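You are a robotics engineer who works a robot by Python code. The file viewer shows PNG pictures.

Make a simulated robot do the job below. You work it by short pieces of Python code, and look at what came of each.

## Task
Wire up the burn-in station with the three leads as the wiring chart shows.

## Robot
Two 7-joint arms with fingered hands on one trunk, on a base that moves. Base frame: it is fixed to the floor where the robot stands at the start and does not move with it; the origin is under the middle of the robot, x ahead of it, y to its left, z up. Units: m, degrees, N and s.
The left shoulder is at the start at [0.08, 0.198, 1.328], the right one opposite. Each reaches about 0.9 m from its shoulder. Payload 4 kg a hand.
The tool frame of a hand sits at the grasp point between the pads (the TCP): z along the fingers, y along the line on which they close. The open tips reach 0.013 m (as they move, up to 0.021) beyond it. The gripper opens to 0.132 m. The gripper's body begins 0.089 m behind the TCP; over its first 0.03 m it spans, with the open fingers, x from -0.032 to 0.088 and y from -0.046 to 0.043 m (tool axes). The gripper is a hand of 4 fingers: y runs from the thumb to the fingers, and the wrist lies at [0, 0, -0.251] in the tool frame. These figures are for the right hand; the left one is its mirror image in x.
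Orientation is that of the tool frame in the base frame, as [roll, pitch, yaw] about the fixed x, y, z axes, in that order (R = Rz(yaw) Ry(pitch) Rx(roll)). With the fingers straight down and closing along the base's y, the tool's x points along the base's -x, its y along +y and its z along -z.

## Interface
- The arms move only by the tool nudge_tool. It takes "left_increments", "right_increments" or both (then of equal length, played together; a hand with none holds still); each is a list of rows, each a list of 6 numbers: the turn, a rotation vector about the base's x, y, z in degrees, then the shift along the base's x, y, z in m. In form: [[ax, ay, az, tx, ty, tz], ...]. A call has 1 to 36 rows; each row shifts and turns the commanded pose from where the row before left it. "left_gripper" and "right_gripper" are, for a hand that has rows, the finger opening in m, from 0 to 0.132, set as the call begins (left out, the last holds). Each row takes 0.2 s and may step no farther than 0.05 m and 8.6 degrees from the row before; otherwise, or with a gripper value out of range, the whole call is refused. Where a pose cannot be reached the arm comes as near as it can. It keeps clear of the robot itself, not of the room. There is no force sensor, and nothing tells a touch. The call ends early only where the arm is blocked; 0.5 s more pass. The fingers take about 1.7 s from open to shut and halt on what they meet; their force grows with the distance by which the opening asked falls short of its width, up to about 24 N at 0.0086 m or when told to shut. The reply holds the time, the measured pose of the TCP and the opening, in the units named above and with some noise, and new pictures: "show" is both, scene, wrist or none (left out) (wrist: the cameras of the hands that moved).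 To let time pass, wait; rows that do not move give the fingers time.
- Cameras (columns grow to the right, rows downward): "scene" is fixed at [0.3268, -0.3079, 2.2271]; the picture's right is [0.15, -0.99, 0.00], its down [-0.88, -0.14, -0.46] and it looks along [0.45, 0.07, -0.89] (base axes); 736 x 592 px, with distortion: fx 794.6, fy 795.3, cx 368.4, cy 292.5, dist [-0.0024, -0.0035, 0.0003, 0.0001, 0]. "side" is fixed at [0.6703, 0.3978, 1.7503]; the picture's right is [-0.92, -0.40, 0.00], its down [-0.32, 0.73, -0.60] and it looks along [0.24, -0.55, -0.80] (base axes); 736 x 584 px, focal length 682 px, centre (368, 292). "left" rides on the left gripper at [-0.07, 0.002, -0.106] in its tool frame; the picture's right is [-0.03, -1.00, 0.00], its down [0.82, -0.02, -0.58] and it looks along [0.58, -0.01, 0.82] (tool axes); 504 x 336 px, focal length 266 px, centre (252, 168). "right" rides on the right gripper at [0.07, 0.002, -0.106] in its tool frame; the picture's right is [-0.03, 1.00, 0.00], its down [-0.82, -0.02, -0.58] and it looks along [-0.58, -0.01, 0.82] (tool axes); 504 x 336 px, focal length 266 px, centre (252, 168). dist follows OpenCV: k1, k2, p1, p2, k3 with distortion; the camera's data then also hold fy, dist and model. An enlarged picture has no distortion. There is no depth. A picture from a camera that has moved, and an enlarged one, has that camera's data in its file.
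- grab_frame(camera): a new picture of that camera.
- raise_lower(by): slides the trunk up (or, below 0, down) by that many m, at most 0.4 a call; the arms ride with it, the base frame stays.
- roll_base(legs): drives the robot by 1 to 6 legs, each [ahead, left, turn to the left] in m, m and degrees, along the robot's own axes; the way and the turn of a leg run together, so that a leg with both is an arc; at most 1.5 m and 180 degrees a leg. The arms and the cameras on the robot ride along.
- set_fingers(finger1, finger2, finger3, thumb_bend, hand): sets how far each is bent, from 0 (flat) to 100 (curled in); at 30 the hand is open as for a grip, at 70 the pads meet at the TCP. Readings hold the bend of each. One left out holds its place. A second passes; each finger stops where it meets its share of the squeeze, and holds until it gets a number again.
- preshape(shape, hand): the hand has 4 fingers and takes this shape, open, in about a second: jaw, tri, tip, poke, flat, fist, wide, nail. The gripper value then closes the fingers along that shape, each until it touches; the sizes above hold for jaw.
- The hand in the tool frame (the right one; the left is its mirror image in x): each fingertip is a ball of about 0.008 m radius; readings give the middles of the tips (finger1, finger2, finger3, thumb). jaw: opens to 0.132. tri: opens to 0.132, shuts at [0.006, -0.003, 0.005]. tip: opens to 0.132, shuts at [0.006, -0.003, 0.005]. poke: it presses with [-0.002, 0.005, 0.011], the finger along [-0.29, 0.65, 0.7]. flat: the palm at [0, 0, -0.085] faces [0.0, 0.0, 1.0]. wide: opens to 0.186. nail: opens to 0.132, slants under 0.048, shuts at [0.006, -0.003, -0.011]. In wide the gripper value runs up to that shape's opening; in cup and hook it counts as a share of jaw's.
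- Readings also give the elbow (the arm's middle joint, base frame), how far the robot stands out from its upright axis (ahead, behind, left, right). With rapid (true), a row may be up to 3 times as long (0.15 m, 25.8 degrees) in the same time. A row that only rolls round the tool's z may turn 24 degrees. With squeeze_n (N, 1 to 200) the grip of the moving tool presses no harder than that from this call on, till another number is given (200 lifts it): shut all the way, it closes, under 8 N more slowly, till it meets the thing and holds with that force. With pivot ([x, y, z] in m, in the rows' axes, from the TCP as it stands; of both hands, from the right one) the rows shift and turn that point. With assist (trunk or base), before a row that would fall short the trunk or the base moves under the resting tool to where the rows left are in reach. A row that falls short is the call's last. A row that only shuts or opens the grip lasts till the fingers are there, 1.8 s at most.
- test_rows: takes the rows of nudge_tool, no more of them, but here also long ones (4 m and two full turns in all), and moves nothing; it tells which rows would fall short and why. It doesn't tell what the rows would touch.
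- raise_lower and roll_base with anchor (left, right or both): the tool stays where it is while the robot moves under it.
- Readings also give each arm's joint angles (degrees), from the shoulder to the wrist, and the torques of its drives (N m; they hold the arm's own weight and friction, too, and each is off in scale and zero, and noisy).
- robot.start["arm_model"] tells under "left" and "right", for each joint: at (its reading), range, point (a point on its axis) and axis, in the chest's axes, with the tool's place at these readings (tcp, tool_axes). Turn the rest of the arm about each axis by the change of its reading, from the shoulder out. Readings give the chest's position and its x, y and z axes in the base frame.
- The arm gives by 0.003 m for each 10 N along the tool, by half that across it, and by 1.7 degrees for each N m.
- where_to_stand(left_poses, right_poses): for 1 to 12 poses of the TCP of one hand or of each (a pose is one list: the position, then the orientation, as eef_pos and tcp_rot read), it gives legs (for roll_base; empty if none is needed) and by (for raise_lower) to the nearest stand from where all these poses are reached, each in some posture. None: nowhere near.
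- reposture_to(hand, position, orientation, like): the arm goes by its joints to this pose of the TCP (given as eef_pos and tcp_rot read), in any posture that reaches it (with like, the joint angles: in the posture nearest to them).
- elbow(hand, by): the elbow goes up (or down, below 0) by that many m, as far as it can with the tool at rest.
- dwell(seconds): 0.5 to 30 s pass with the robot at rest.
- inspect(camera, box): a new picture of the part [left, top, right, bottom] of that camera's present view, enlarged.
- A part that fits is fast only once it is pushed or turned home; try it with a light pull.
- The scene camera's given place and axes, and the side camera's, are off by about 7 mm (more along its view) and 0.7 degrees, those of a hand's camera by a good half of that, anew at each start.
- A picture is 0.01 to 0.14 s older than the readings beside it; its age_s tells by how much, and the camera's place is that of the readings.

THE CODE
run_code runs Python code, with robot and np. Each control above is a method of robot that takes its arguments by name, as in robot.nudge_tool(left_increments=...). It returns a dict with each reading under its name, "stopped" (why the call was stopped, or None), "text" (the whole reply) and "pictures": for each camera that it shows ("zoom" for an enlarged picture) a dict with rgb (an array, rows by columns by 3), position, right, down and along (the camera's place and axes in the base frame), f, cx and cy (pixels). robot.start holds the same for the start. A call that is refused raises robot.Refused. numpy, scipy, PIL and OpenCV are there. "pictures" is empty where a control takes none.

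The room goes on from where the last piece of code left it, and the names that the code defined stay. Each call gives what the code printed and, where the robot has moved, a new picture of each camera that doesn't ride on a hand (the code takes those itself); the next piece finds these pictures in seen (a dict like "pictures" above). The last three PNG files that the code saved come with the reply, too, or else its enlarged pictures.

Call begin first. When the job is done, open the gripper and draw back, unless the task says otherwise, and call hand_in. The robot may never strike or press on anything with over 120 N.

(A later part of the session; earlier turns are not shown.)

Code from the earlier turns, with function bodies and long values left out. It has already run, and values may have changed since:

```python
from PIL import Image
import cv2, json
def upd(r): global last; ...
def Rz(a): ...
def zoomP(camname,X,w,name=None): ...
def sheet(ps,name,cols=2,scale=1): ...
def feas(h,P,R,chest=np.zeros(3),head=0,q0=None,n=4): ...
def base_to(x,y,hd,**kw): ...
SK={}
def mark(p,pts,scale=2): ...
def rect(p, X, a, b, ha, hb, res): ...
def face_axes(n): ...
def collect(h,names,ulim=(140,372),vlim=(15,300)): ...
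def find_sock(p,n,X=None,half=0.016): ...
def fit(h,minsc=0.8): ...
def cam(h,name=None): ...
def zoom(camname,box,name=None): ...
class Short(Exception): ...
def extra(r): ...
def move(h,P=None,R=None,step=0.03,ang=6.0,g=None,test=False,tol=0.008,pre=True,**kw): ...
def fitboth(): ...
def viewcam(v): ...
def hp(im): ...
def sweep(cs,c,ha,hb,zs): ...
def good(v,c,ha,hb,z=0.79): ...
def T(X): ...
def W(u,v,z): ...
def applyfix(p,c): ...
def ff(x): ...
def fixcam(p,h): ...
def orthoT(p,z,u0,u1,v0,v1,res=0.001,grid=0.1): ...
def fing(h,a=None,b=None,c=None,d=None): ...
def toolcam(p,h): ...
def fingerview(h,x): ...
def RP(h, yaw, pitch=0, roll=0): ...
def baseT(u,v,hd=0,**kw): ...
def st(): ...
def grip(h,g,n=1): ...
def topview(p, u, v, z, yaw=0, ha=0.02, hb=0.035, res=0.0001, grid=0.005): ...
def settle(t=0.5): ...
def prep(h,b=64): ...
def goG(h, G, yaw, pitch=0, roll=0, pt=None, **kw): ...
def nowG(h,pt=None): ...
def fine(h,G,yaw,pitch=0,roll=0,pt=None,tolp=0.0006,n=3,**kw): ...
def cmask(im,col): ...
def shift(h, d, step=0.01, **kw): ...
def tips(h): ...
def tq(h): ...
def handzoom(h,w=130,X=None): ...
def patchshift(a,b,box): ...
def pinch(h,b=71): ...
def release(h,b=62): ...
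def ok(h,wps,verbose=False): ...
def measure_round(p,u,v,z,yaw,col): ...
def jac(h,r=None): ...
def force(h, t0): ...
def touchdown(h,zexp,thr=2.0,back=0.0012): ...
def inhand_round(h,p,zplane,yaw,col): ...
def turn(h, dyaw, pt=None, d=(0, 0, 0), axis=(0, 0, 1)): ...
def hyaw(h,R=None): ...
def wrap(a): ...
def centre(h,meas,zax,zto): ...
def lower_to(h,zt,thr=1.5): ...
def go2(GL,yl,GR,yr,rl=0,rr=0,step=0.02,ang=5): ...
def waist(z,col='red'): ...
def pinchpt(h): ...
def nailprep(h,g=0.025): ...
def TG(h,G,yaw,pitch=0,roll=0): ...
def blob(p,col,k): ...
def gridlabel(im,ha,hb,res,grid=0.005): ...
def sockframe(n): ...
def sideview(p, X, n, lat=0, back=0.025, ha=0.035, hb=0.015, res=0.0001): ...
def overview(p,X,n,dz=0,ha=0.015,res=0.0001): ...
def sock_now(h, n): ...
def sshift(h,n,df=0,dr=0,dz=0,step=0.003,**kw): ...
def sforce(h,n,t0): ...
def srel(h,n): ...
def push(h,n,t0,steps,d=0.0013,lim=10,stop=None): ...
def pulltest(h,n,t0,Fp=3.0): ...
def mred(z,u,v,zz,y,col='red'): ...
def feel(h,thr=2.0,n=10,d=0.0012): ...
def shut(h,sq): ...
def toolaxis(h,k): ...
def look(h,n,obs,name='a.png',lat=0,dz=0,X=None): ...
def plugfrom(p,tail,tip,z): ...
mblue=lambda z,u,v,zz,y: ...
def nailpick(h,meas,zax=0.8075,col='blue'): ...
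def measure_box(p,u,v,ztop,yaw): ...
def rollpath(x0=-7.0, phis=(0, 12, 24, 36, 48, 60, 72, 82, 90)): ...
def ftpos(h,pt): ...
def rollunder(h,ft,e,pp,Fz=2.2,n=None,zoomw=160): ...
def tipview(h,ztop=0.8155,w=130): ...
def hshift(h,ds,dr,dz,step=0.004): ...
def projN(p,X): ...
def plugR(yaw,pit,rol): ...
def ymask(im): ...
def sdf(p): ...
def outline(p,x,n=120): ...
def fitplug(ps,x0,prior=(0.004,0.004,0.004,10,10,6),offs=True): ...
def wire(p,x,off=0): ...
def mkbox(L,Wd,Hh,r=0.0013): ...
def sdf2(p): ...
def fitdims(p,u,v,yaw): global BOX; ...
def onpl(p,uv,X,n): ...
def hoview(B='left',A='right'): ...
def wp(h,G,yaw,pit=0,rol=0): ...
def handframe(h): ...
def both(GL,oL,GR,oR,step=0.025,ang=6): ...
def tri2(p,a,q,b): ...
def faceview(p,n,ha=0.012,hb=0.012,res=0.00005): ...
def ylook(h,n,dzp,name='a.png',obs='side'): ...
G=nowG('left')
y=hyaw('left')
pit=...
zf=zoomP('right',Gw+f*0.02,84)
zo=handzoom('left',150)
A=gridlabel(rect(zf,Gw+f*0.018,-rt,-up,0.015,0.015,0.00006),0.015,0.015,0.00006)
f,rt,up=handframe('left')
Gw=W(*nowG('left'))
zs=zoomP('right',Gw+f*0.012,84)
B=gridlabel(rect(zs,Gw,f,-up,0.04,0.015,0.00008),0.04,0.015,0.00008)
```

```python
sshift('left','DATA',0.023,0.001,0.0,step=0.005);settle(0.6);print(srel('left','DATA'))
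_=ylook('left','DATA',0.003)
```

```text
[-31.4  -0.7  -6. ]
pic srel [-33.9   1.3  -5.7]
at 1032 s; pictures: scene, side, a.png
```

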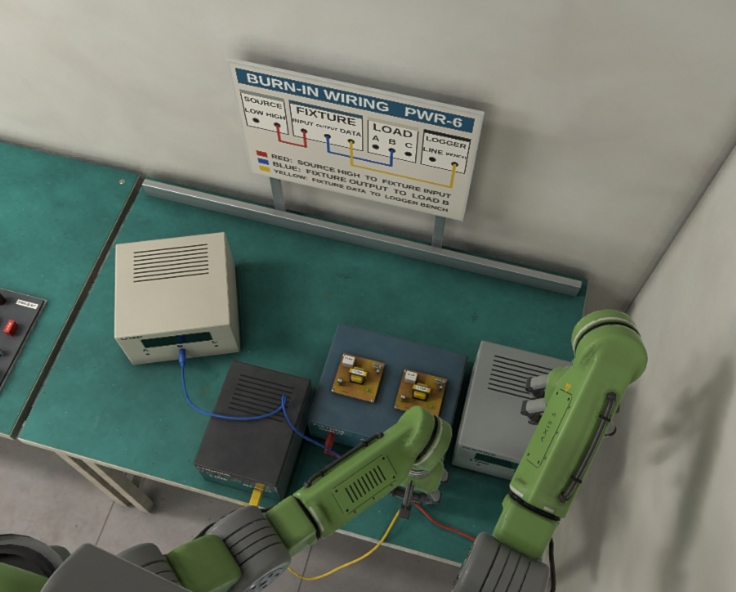

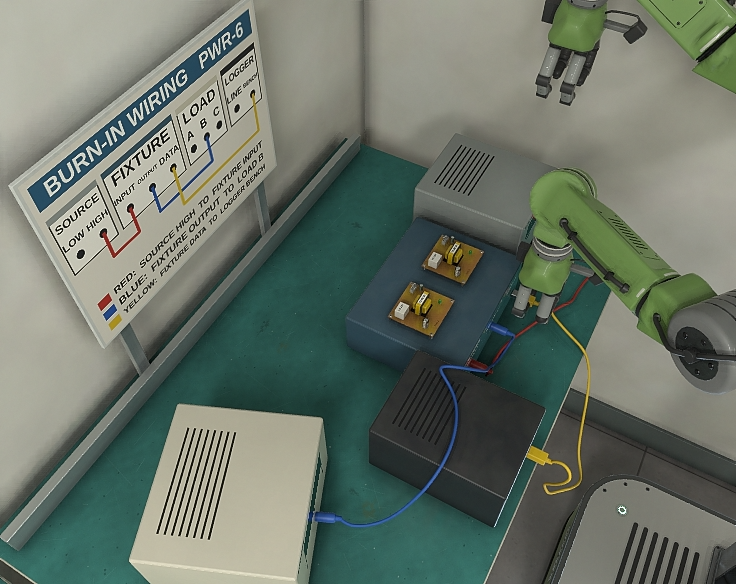

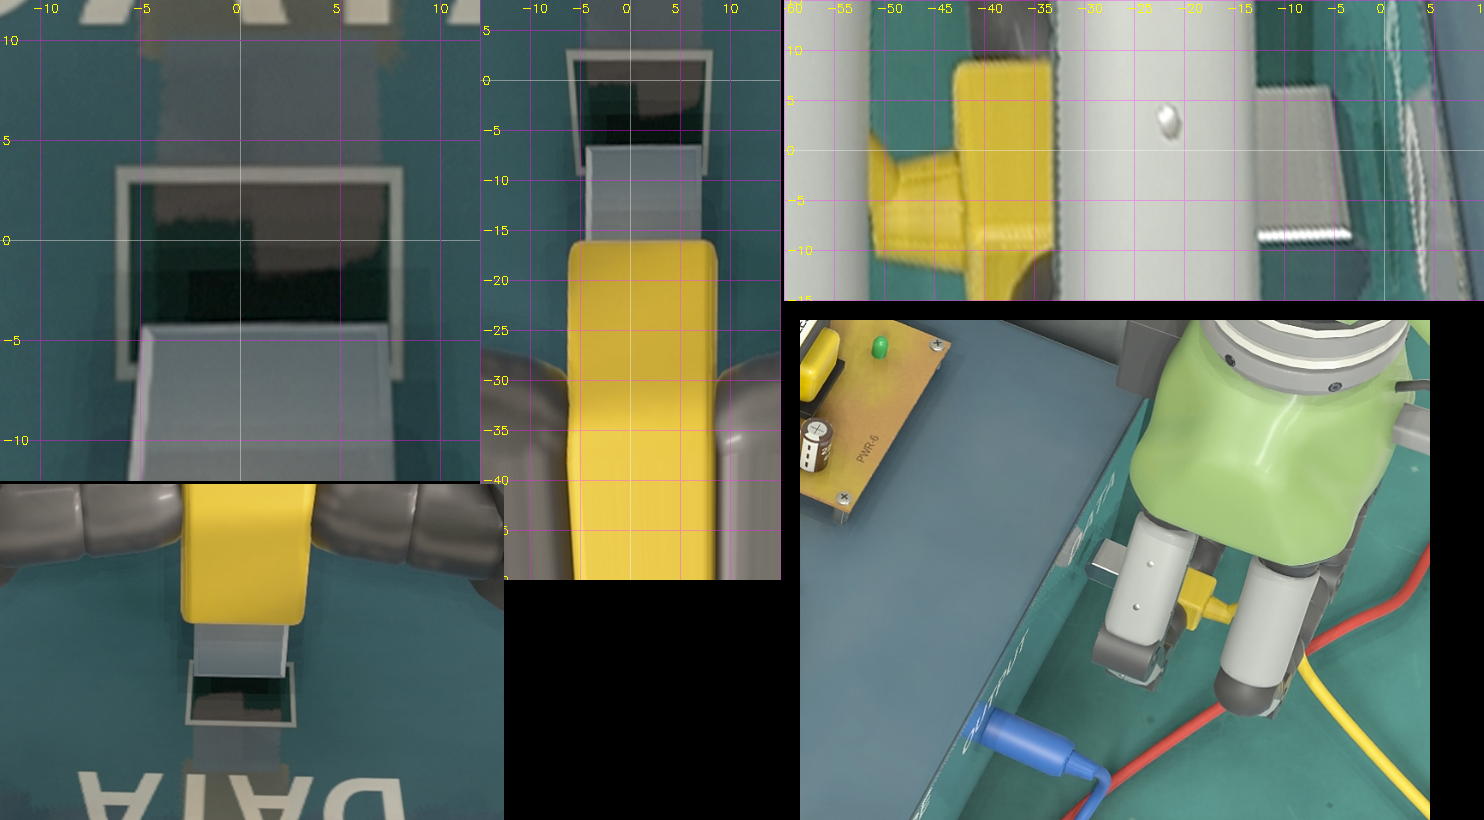

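```python
sshift('left','DATA',0.0015,-0.0002,0.0024,step=0.002);settle(0.6);print(srel('left','DATA'))
t0=tq('left')
_=ylook('left','DATA',0.002)
```

```text
[-30.3  -0.7  -2.3]
pic srel [-32.8   1.9  -1.8]
at 1033 s; pictures: scene, side, a.png
```

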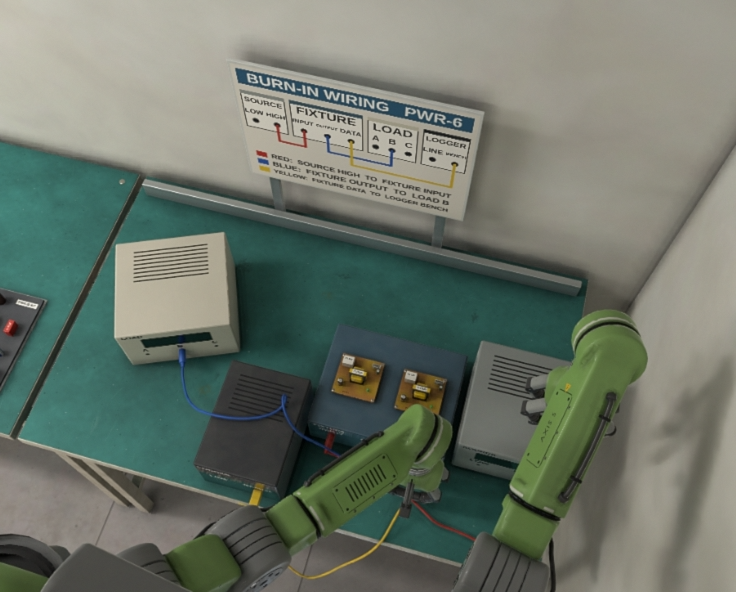

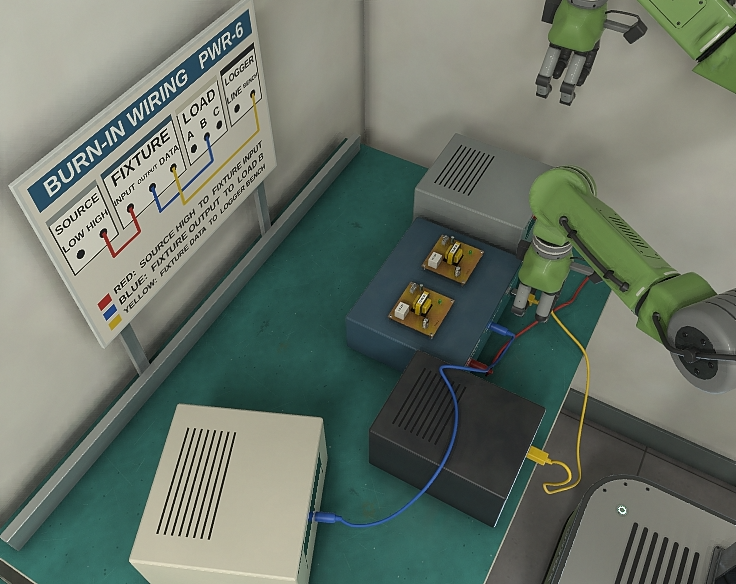

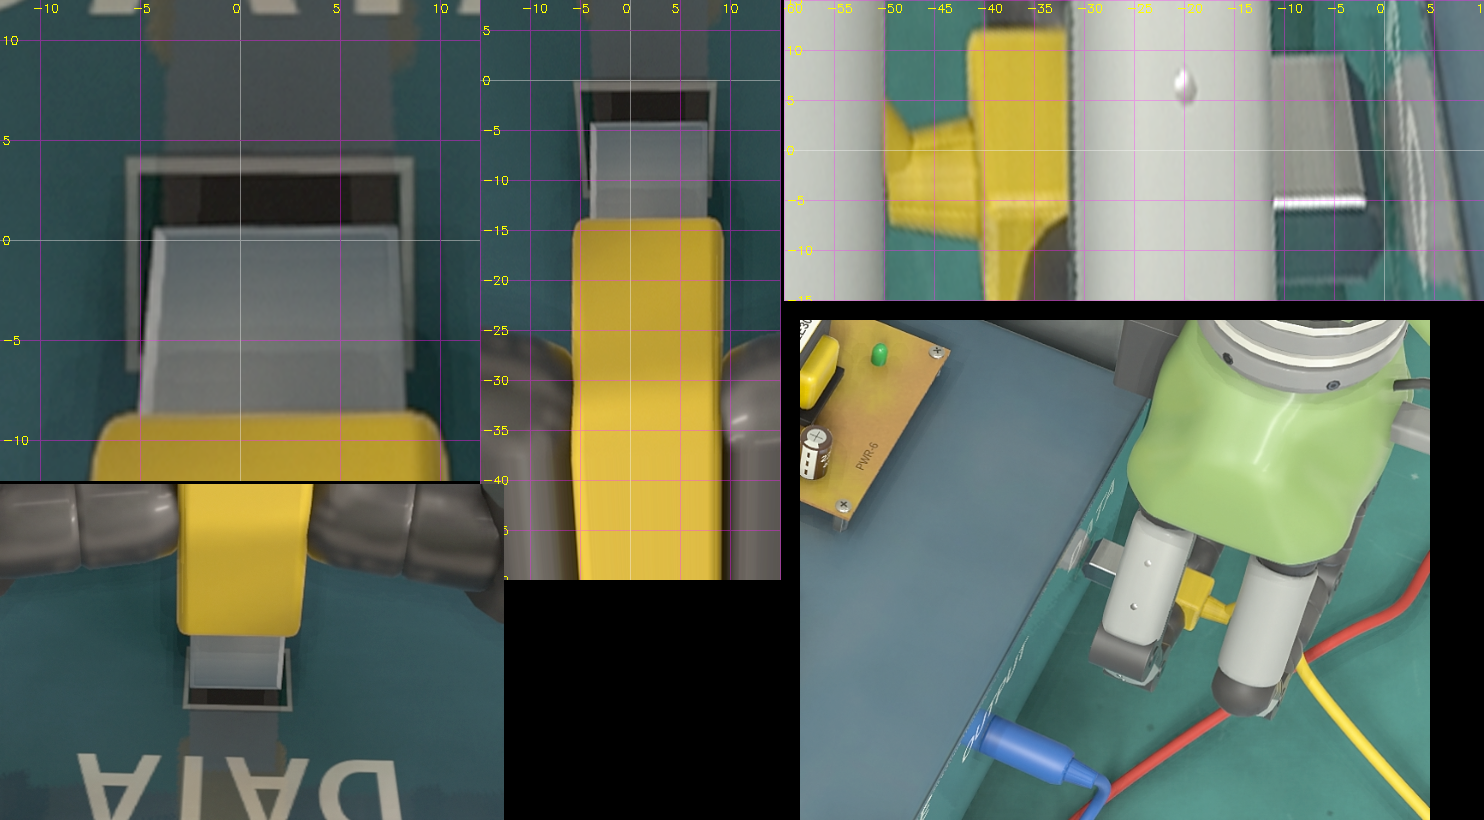

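```python
sshift('left','DATA',0.0003,-0.0003,-0.0005);settle(0.5)
push('left','DATA',t0,8,lim=4.5)
_=ylook('left','DATA',0.002)
```

```text
[-29.6  -0.4  -2.9] [-0.4 -0.2  0.3]
[-29.5  -0.4  -2.9] [-1.3  0.1  0.3]
[-27.3  -0.1  -1.4] [-1.7 -0.5  0.3]
[-25.8   0.   -2. ] [-3.1  0.1 -0.3]
[-24.7   0.   -1.9] [-3.2 -0.3 -0.4]
[-22.4  -0.8  -2.6] [-3.7 -0.   0.3]
[-22.   -0.5  -3.1] [-4.4 -0.4 -0.3]
[-22.9  -1.2  -2.5] [-5.4  1.1 -1.1]
pic srel [-23.6   0.5  -1.3]
at 1037 s; pictures: scene, side, a.png
```

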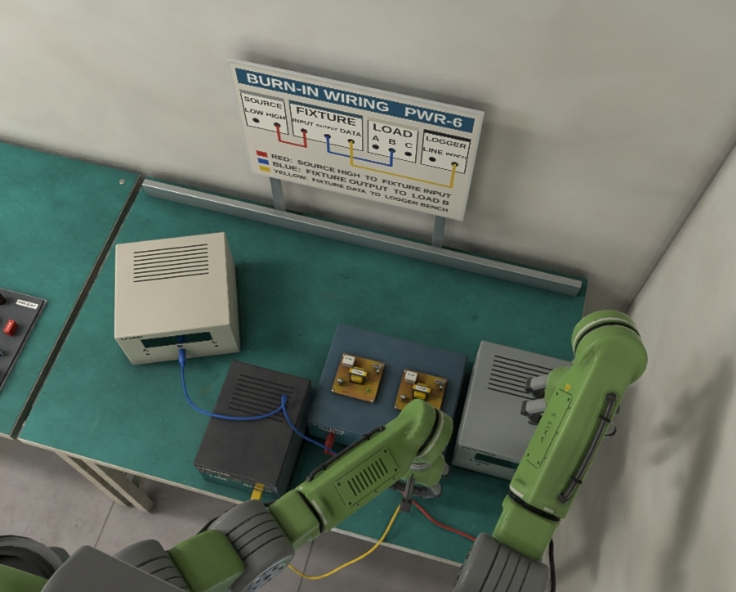

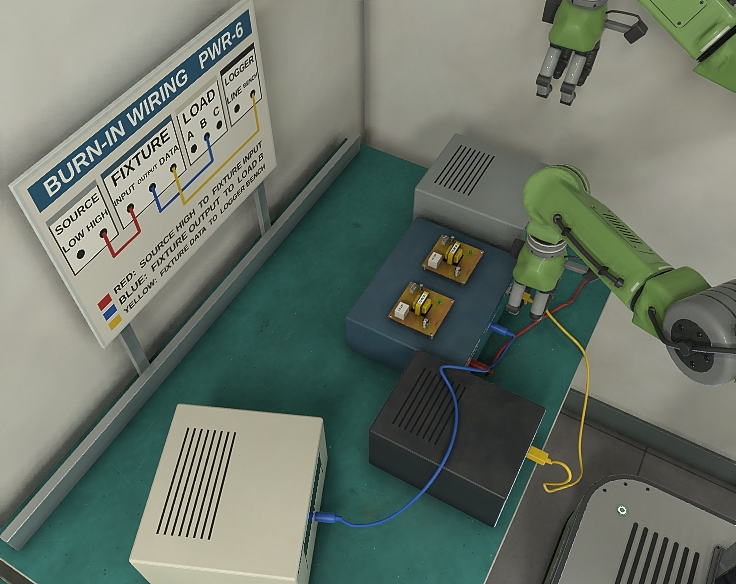

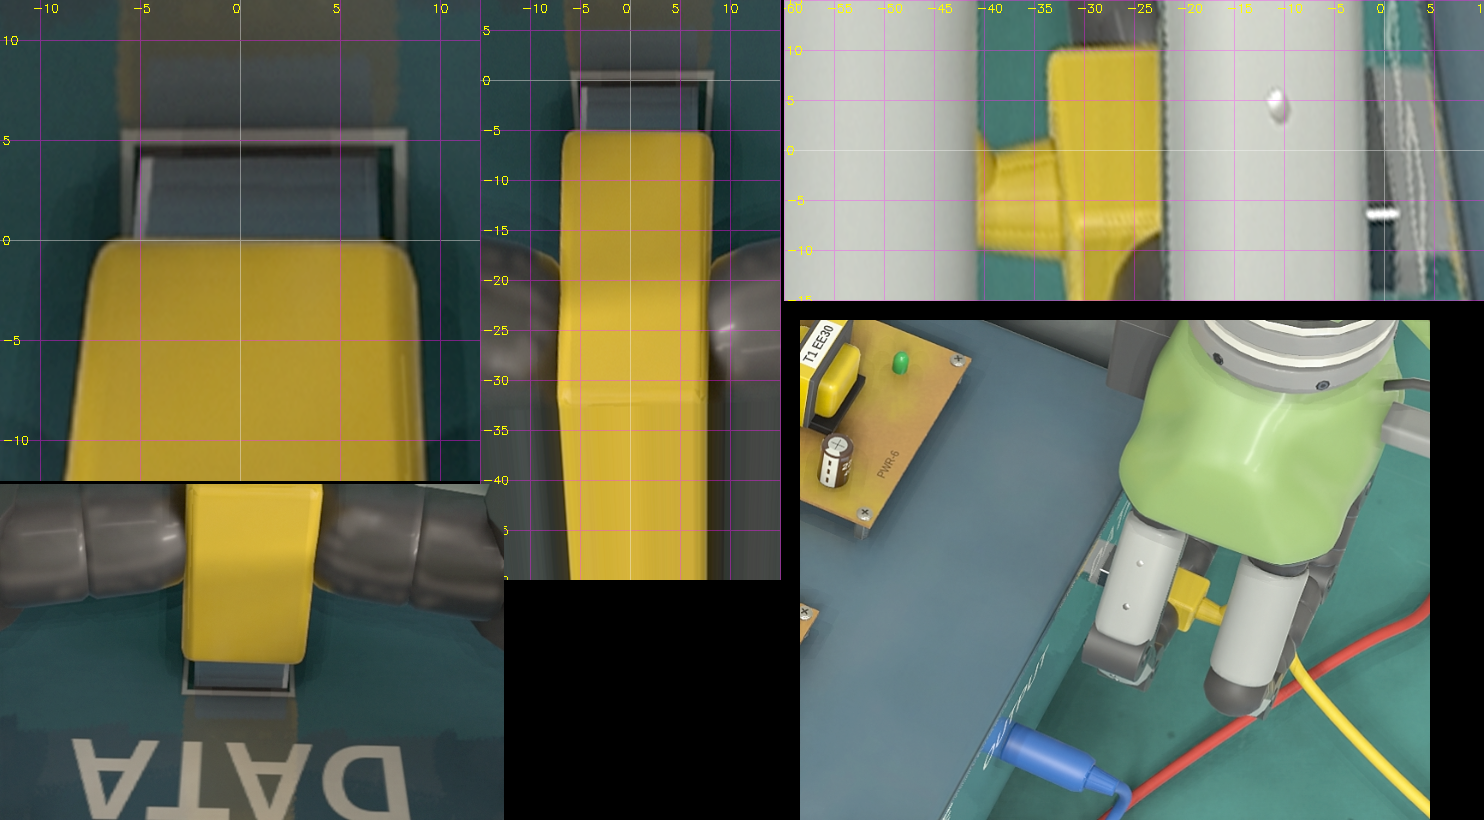

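```python
shut('left',24)
push('left','DATA',t0,16,lim=15.5)
_=ylook('left','DATA',0.002)
```

```text
shut [[-0.0188, 0.0036, -0.012], [0.018, 0.0119, -0.0119], [0.0182, -0.0119, -0.0128], [-0.0183, -0.0075, -0.0115]]
[-21.9  -1.6  -3.5] [-8.3  1.  -0.6]
[-20.1  -0.8  -3.1] [-8.4  1.  -1.7]
[-20.   -0.5  -3.2] [-10.3  -1.1   0.8]
[-19.6  -0.5  -3.4] [-13.3  -0.3   1. ]
[-20.6  -0.9  -2.6] [-15.7   0.    1.9]
pic srel [-20.7   2.7  -3.5]
at 1041 s; pictures: scene, side, a.png
```

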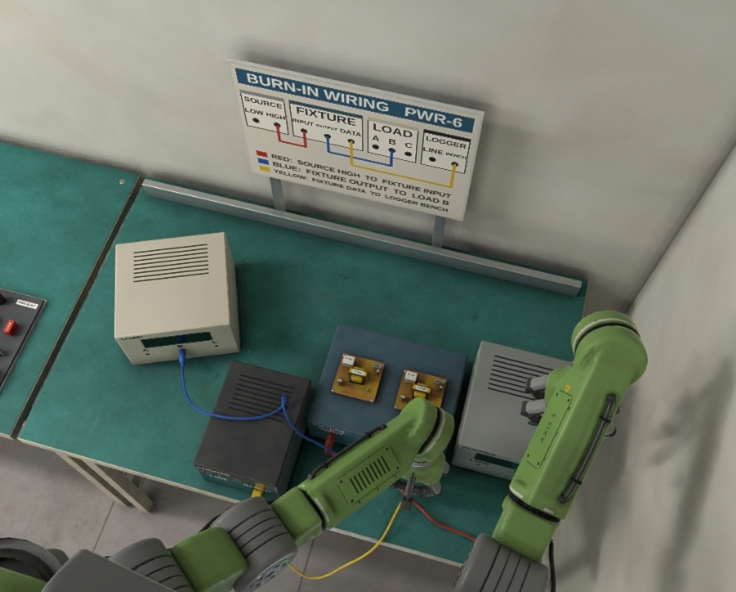

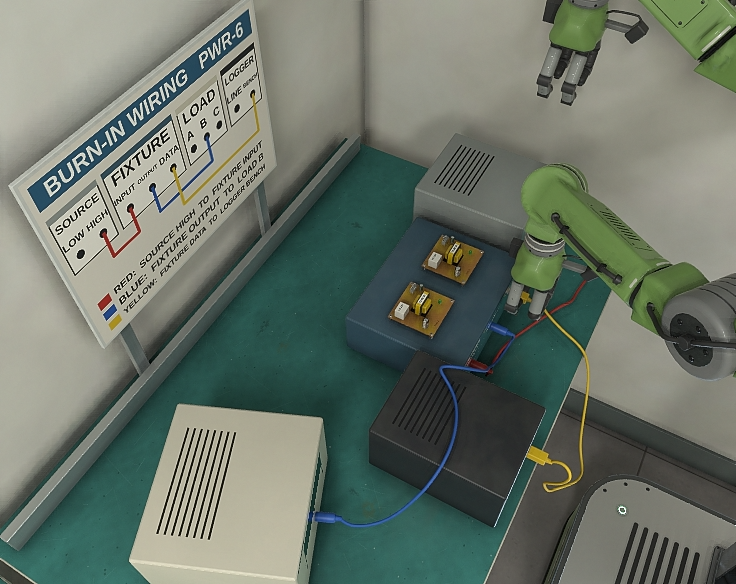

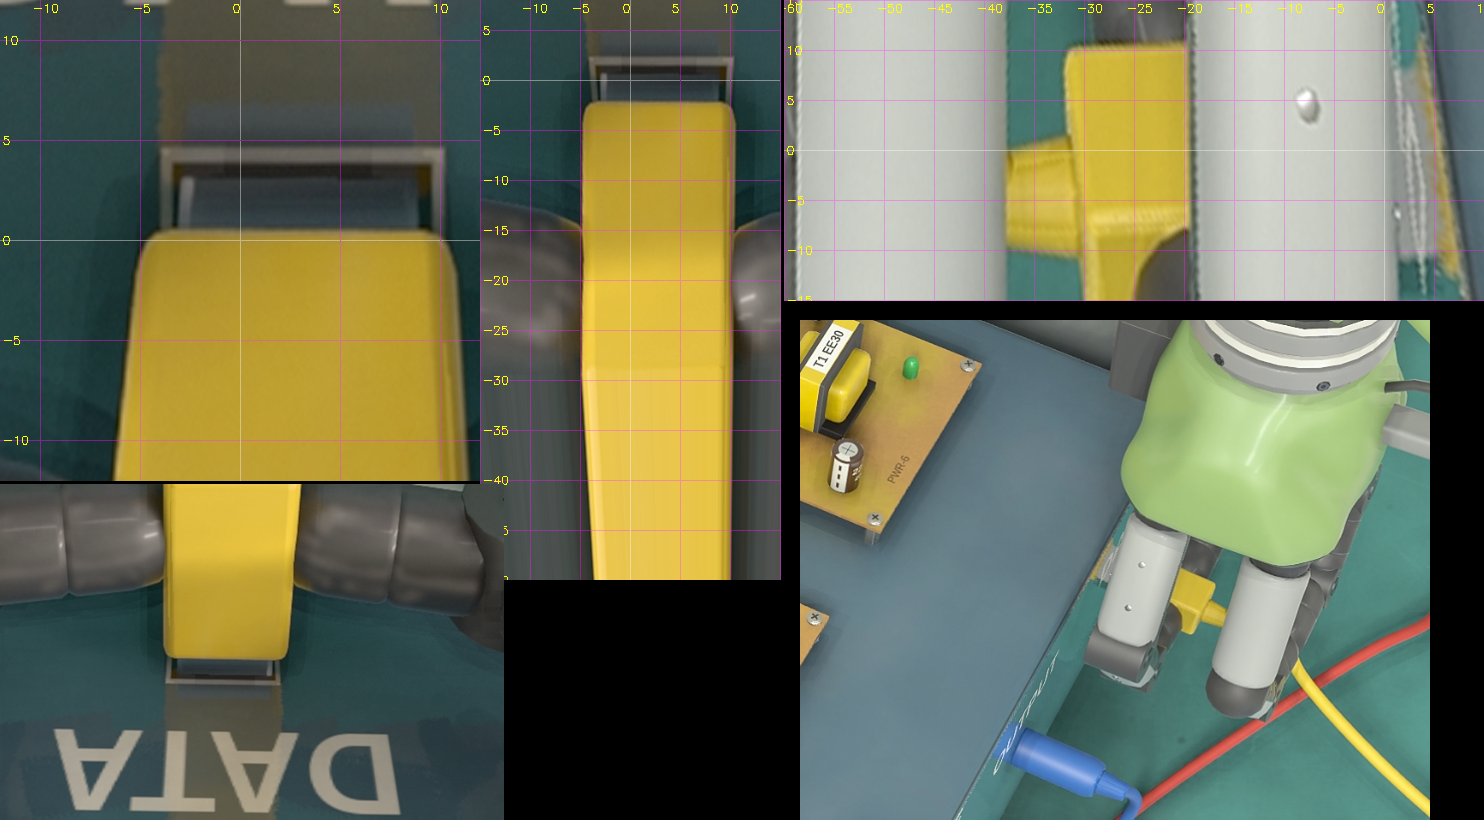

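```python
for i in range(8):
    sshift('left','DATA',0.001);F=sforce('left','DATA',t0);s=srel('left','DATA');print(s,F)
    if -F[0]>20 or (s[0]>-17.5 and -F[0]>15):break
_=ylook('left','DATA',0.002)
```

```text
[-15.1  -0.9  -3.4] [-8.5  1.  -2.5]
[-14.8  -0.6  -3.4] [-12.2  -0.7   0.2]
[-14.6  -0.8  -3.4] [-14.4   0.7   1. ]
[-16.2  -0.4  -2.2] [-16.8   0.6   1.1]
pic srel [-16.4   1.4  -2.6]
at 1043 s; pictures: scene, side, a.png
```

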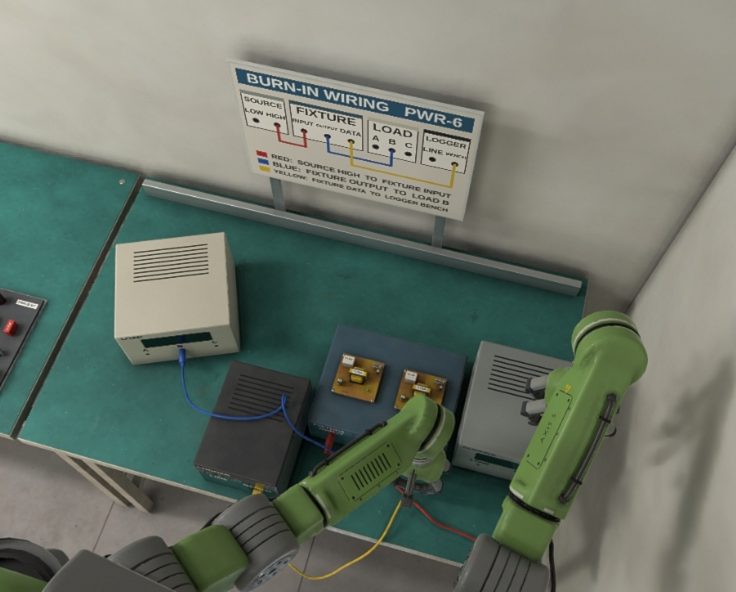

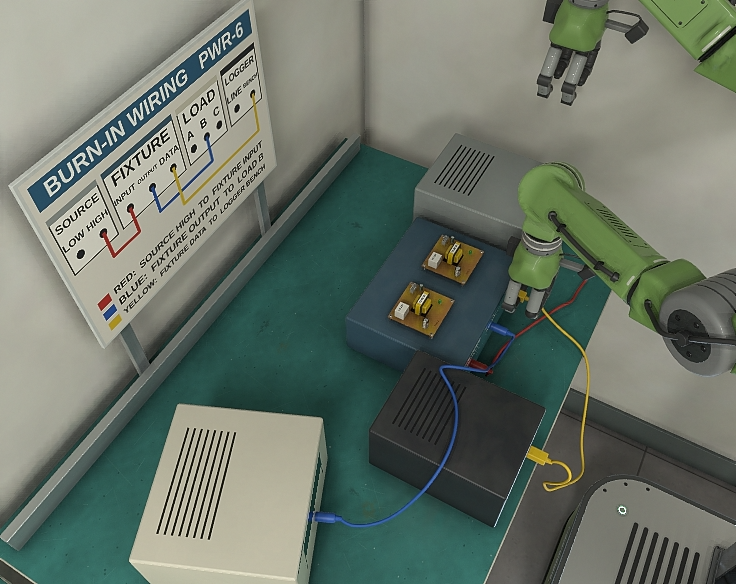

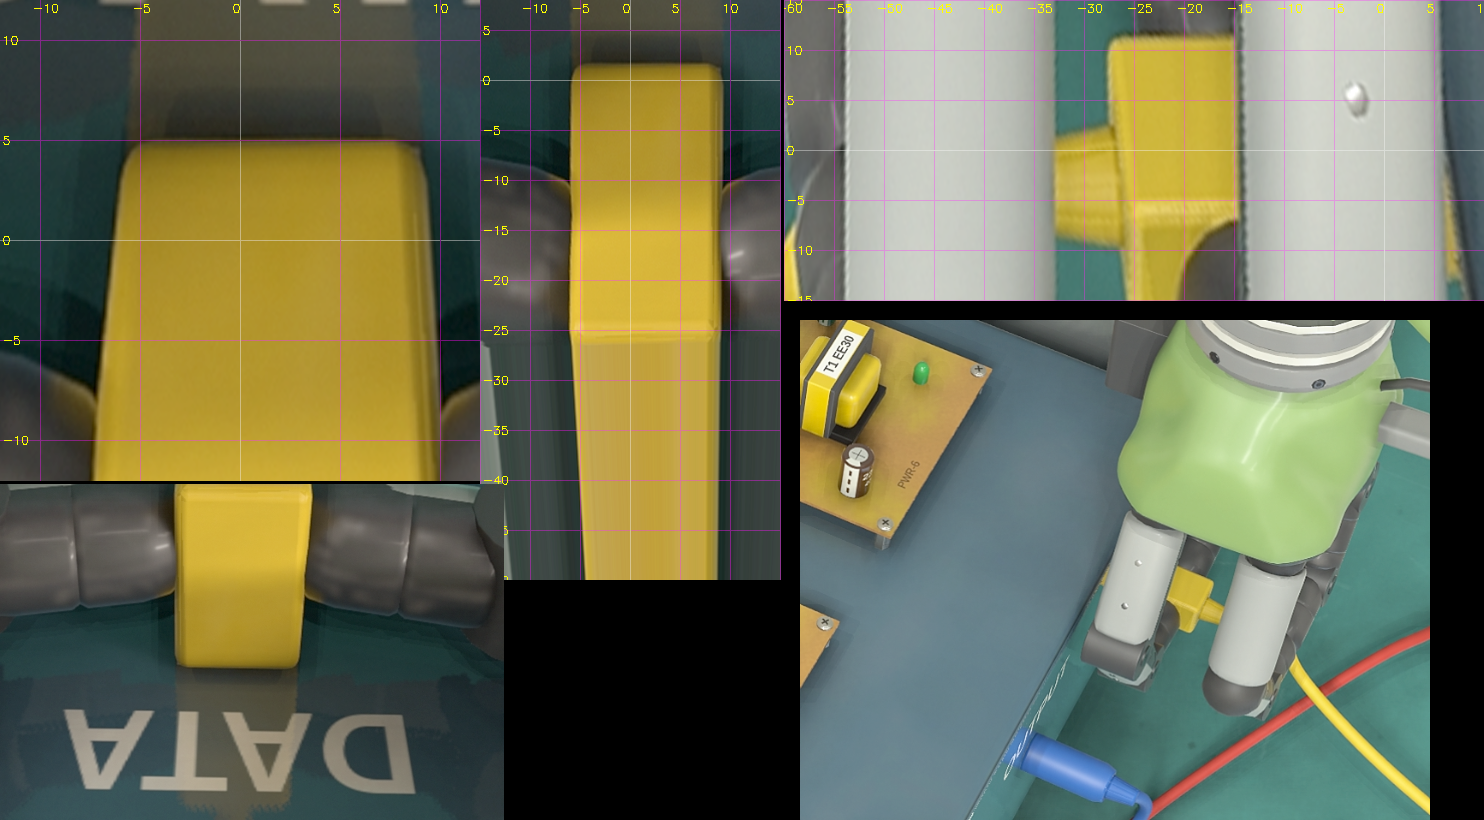

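```python
sshift('left','DATA',-0.005);print(srel('left','DATA'),sforce('left','DATA',t0))
pulltest('left','DATA',t0)
zs=zoomP('side',SK['DATA']-W(0.015,0,0),122);A=sideview(zs,SK['DATA'],'DATA')
push('left','DATA',t0,8,lim=4)
sshift('left','DATA',-0.0025);print(sforce('left','DATA',t0))
grip('left',0.03);settle(1.2)
Image.fromarray(A).save('b.png')
sheet([cam('left'),handzoom('left',200)],'a.png',2)
```

```text
[-16.7  -0.6  -1.9] [-7.8  0.7 -0.9]
pull [-16.   -1.2  -1.7] [-4.1  2.3 -2. ]
pull [-16.1  -1.2  -1.7] [-2.6  1.5 -1.7]
pull [-16.2  -1.1  -2. ] [-2.  -0.4  1.4]
pull [-17.5  -0.4  -2.4] [2.2 0.5 0. ]
pull [-17.6  -0.3  -2.4] [ 4.3 -0.   0. ]
[-17.6  -0.2  -2.7] [ 3.2 -1.2  1. ]
[-17.4  -0.5  -2.9] [ 0.2  1.9 -0.5]
[-17.3  -0.3  -2.9] [-1.3 -0.2  1.2]
[-17.2  -0.5  -2.9] [-3.9  1.   1.1]
[-16.6  -1.3  -2.6] [-6.8 -0.7  1.8]
[-2.8  1.7 -0.1]
at 1051 s; pictures: scene, side, b.png, a.png
```

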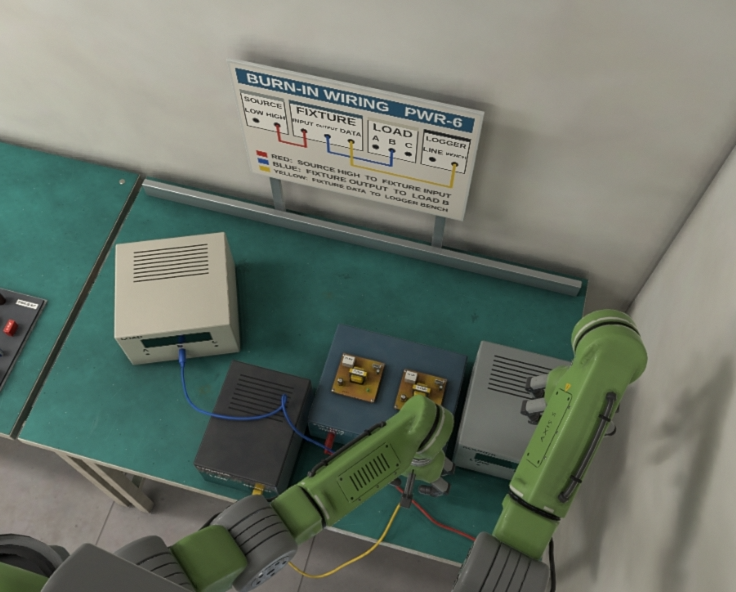

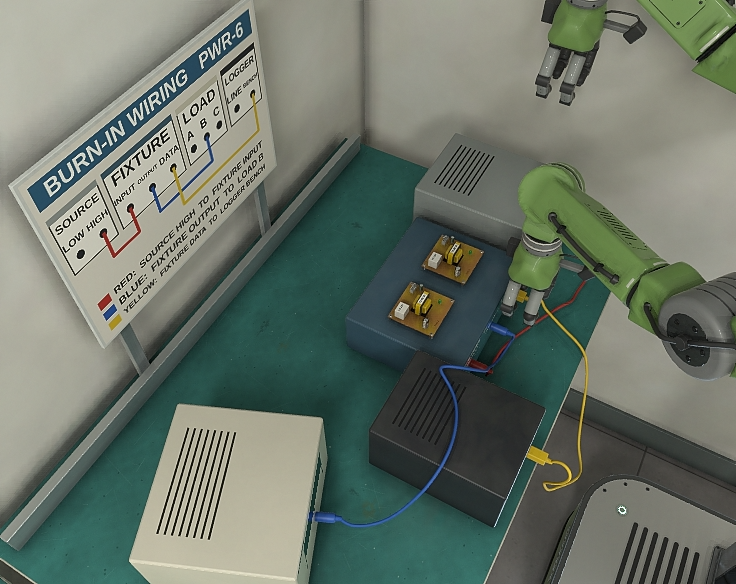

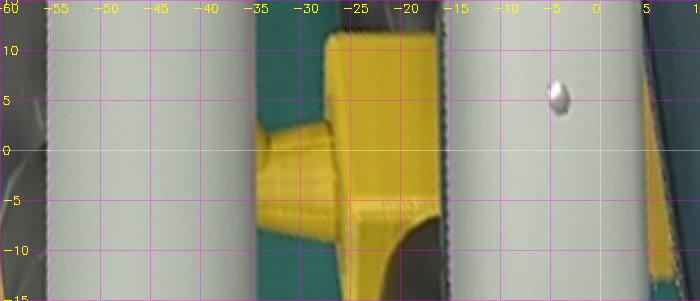

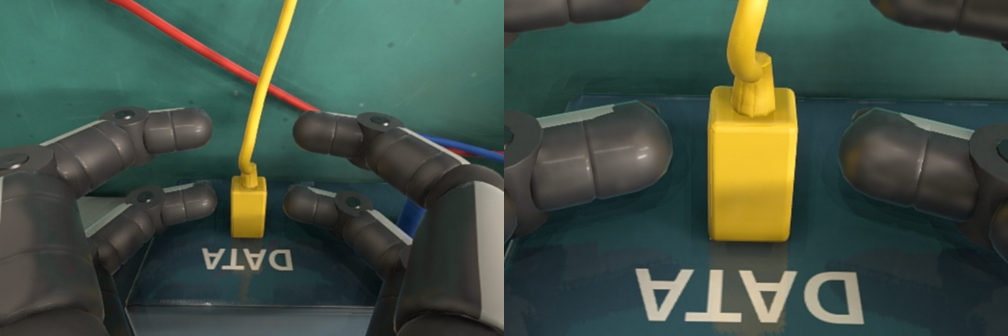

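```python
sshift('left','DATA',-0.003,0,0.03,step=0.006);shift('left',[0,0,0.05],0.015)
goG('left',[0.74,-0.16,1.05],0,0,0,step=0.03)
cl=cam('left')
goG('left',[0.79,0.08,1.10],0,0,0,step=0.03)
baseT(0.0,-0.03,0);settle(1.0);st()
ims=[]
for n in ['HIGH','INPUT','OUTPUT','B','DATA','BENCH']:
    f=sockframe(n)[0];z=zoomP('scene',SK[n]-f*0.01,122);im=cv2.resize(z['rgb'],(500,402));cv2.putText(im,n,(8,24),0,0.7,(255,255,255),2);ims.append(im)
Image.fromarray(np.vstack([np.hstack(ims[:3]),np.hstack(ims[3:])])).save('a.png')
ims=[]
for n in ['HIGH','INPUT','OUTPUT','B','DATA','BENCH']:
    f=sockframe(n)[0];z=zoomP('side',SK[n]-f*0.01,122);im=cv2.resize(z['rgb'],(500,397));cv2.putText(im,n,(8,24),0,0.7,(255,255,255),2);ims.append(im)
Image.fromarray(np.vstack([np.hstack(ims[:3]),np.hstack(ims[3:])])).save('b.png')
Image.fromarray(zoom('scene',[220,40,500,265])['rgb']).save('c.png')
```

```text
base [-0.0055, -0.0306, -5.7] []
left T [0.5238 0.1938 1.0938] yaw -0.1 pitch 0.2 roll -0.1 bend [66.0, 66.0, 66.0, 51.0] q [3, -8, 81, 42, 116, 152, 23] elb [0.23 0.18 1.25]
right T [ 0.5485 -0.3349  1.109 ] yaw 0.1 pitch -0.2 roll -0.1 bend [66.0, 66.0, 66.0, 51.0] q [13, 3, 75, 36, 116, 153, 13] elb [ 0.26 -0.27  1.27]
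base T [-0.002  -0.0311] 0.5 chest z 1.4329 t 1061.0
at 1061 s; pictures: scene, side, a.png, b.png, c.png
```

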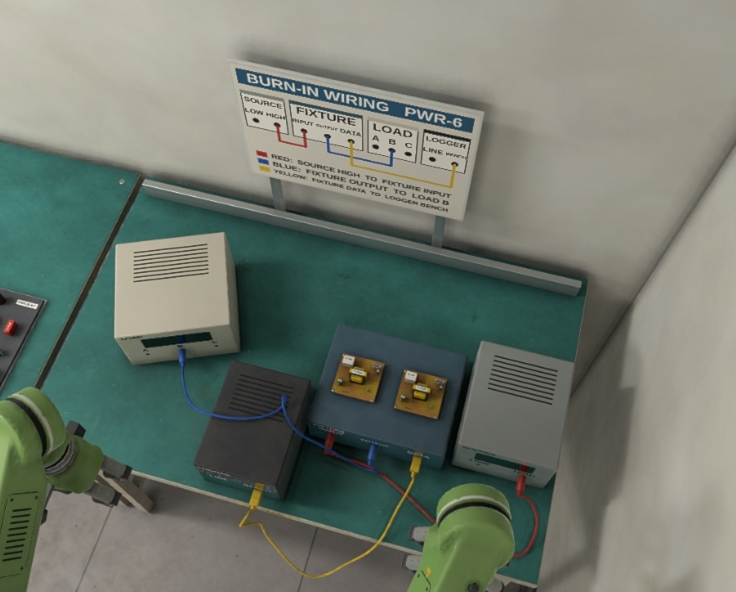

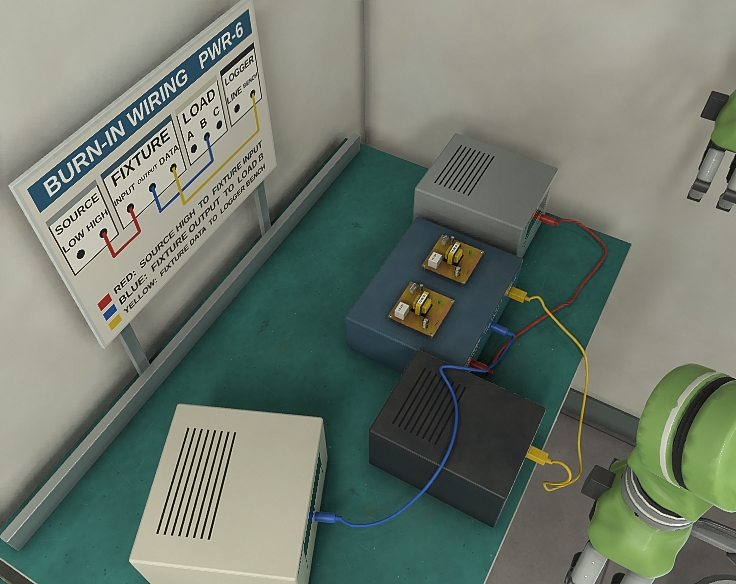

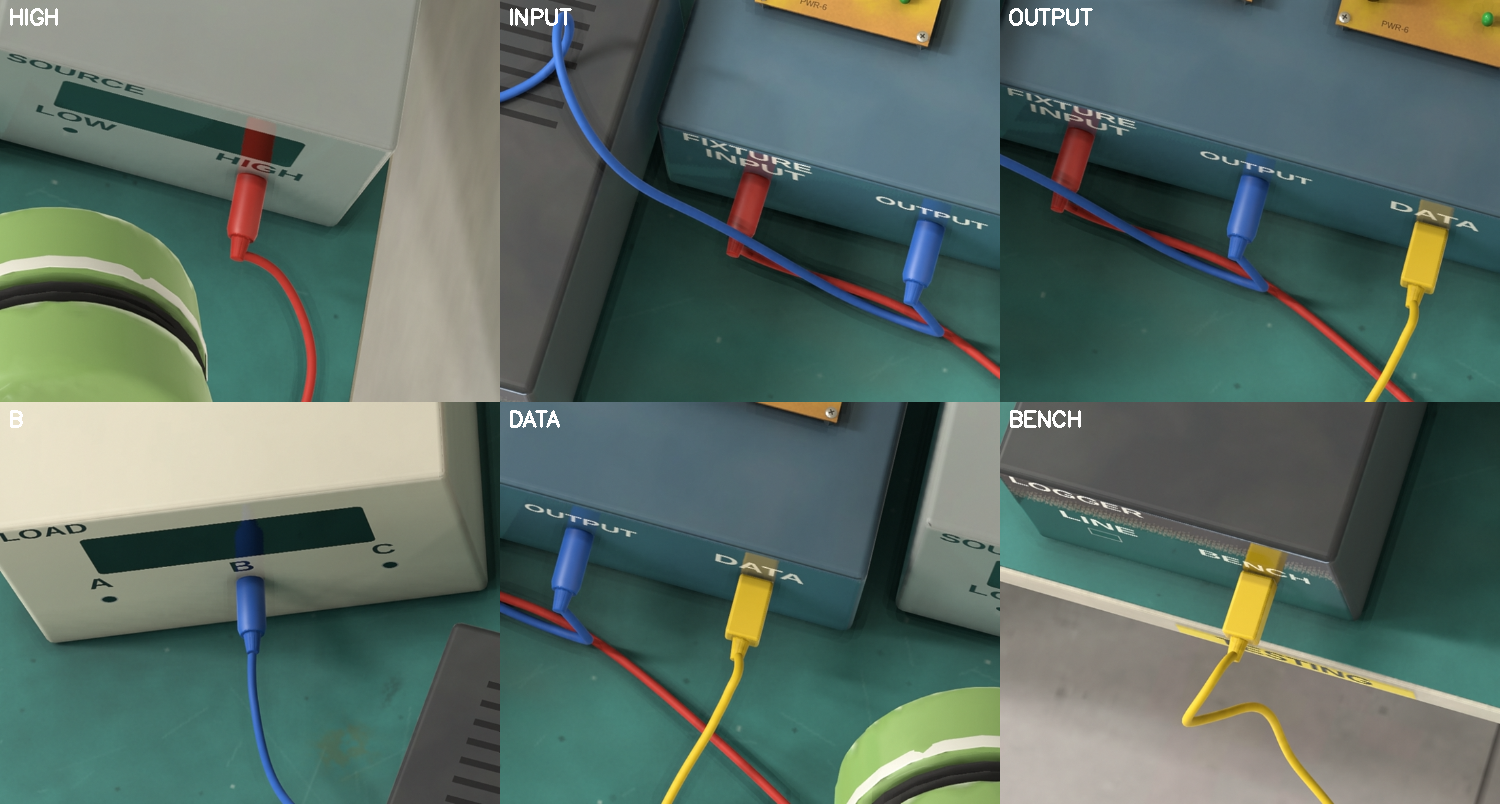

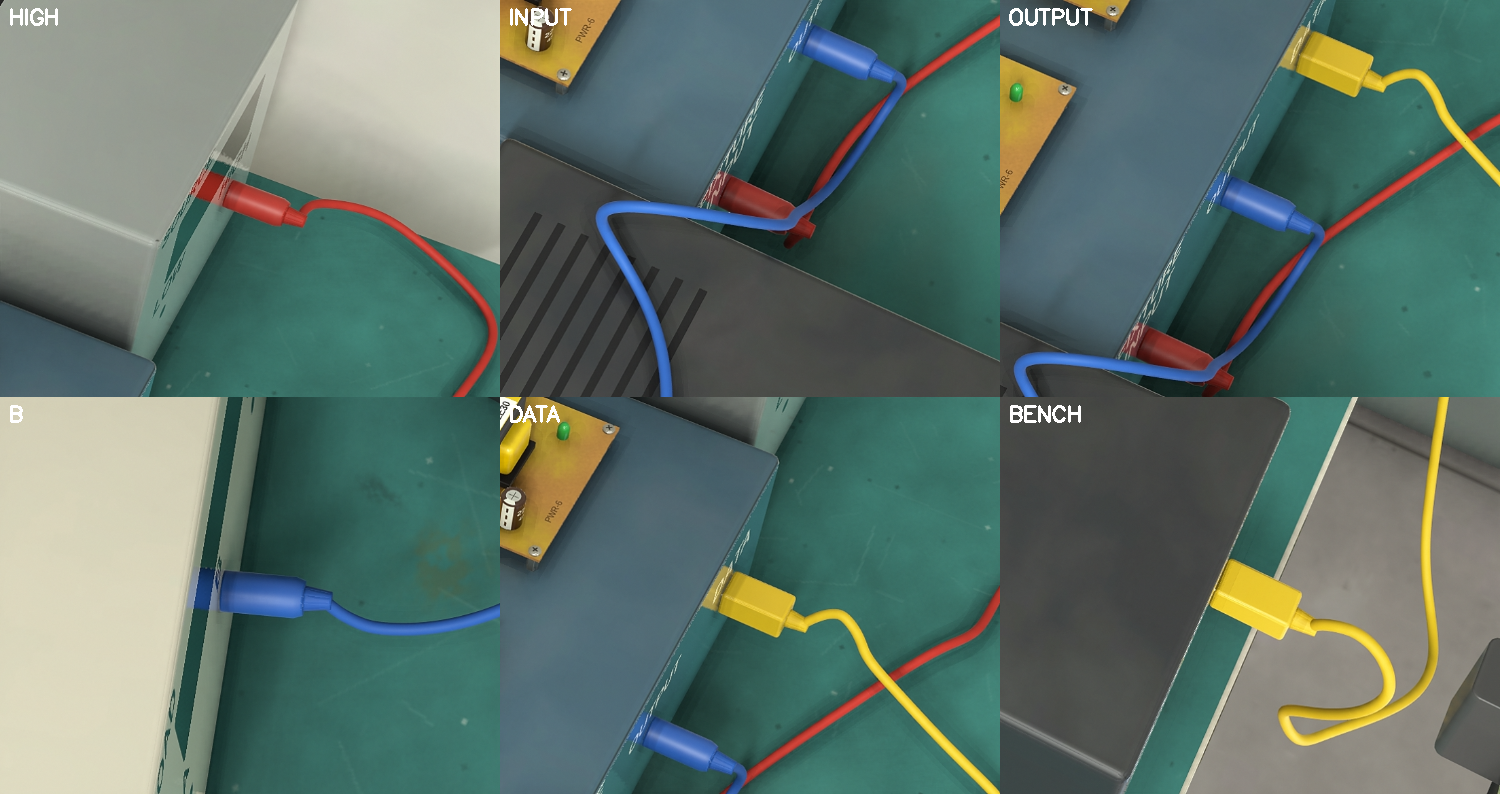

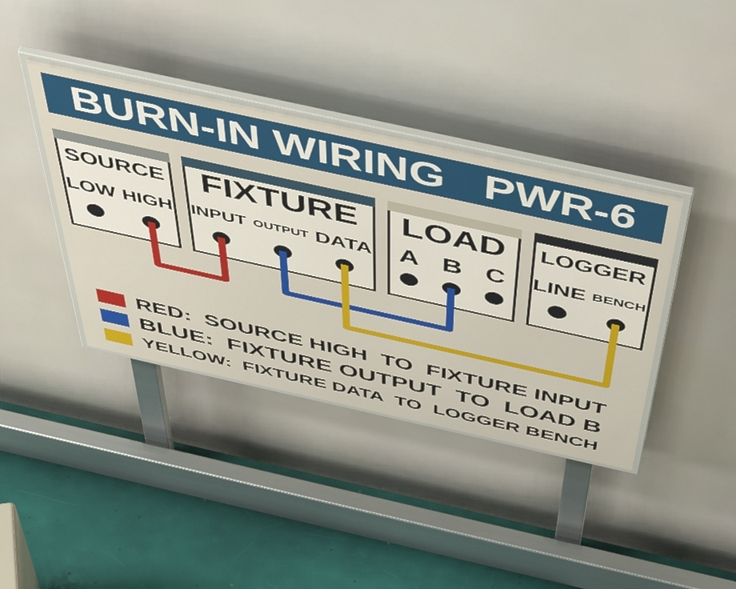

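```python
for h in('left','right'):
    upd(robot.preshape(shape='jaw',hand=h));grip(h,0.10)
settle(8);st()
s0=robot.start['pictures']['scene']['rgb'];s1=cam('scene')['rgb']
Image.fromarray(np.hstack([s0,s1])).save('a.png')
ims=[]
for n in ['HIGH','INPUT','OUTPUT','B','DATA','BENCH']:
    f=sockframe(n)[0];z=zoomP('side',SK[n]-f*0.01,122);ims.append(sideview(z,SK[n],n)[:,200:])
Image.fromarray(np.vstack([np.hstack(ims[:3]),np.hstack(ims[3:])])).save('b.png')
```

```text
left T [0.5228 0.1934 1.0967] yaw -0.1 pitch 0.3 roll -0.1 bend [40.0, 40.0, 40.0, 41.0] q [3, -8, 82, 42, 116, 153, 22] elb [0.23 0.17 1.25]
right T [ 0.5472 -0.3344  1.1139] yaw 0.1 pitch -0.2 roll -0.1 bend [40.0, 40.0, 40.0, 40.0] q [13, 3, 76, 35, 115, 153, 12] elb [ 0.26 -0.27  1.27]
base T [-0.002  -0.0311] 0.5 chest z 1.4323 t 1075.4
at 1075 s; pictures: scene, side, a.png, b.png
```

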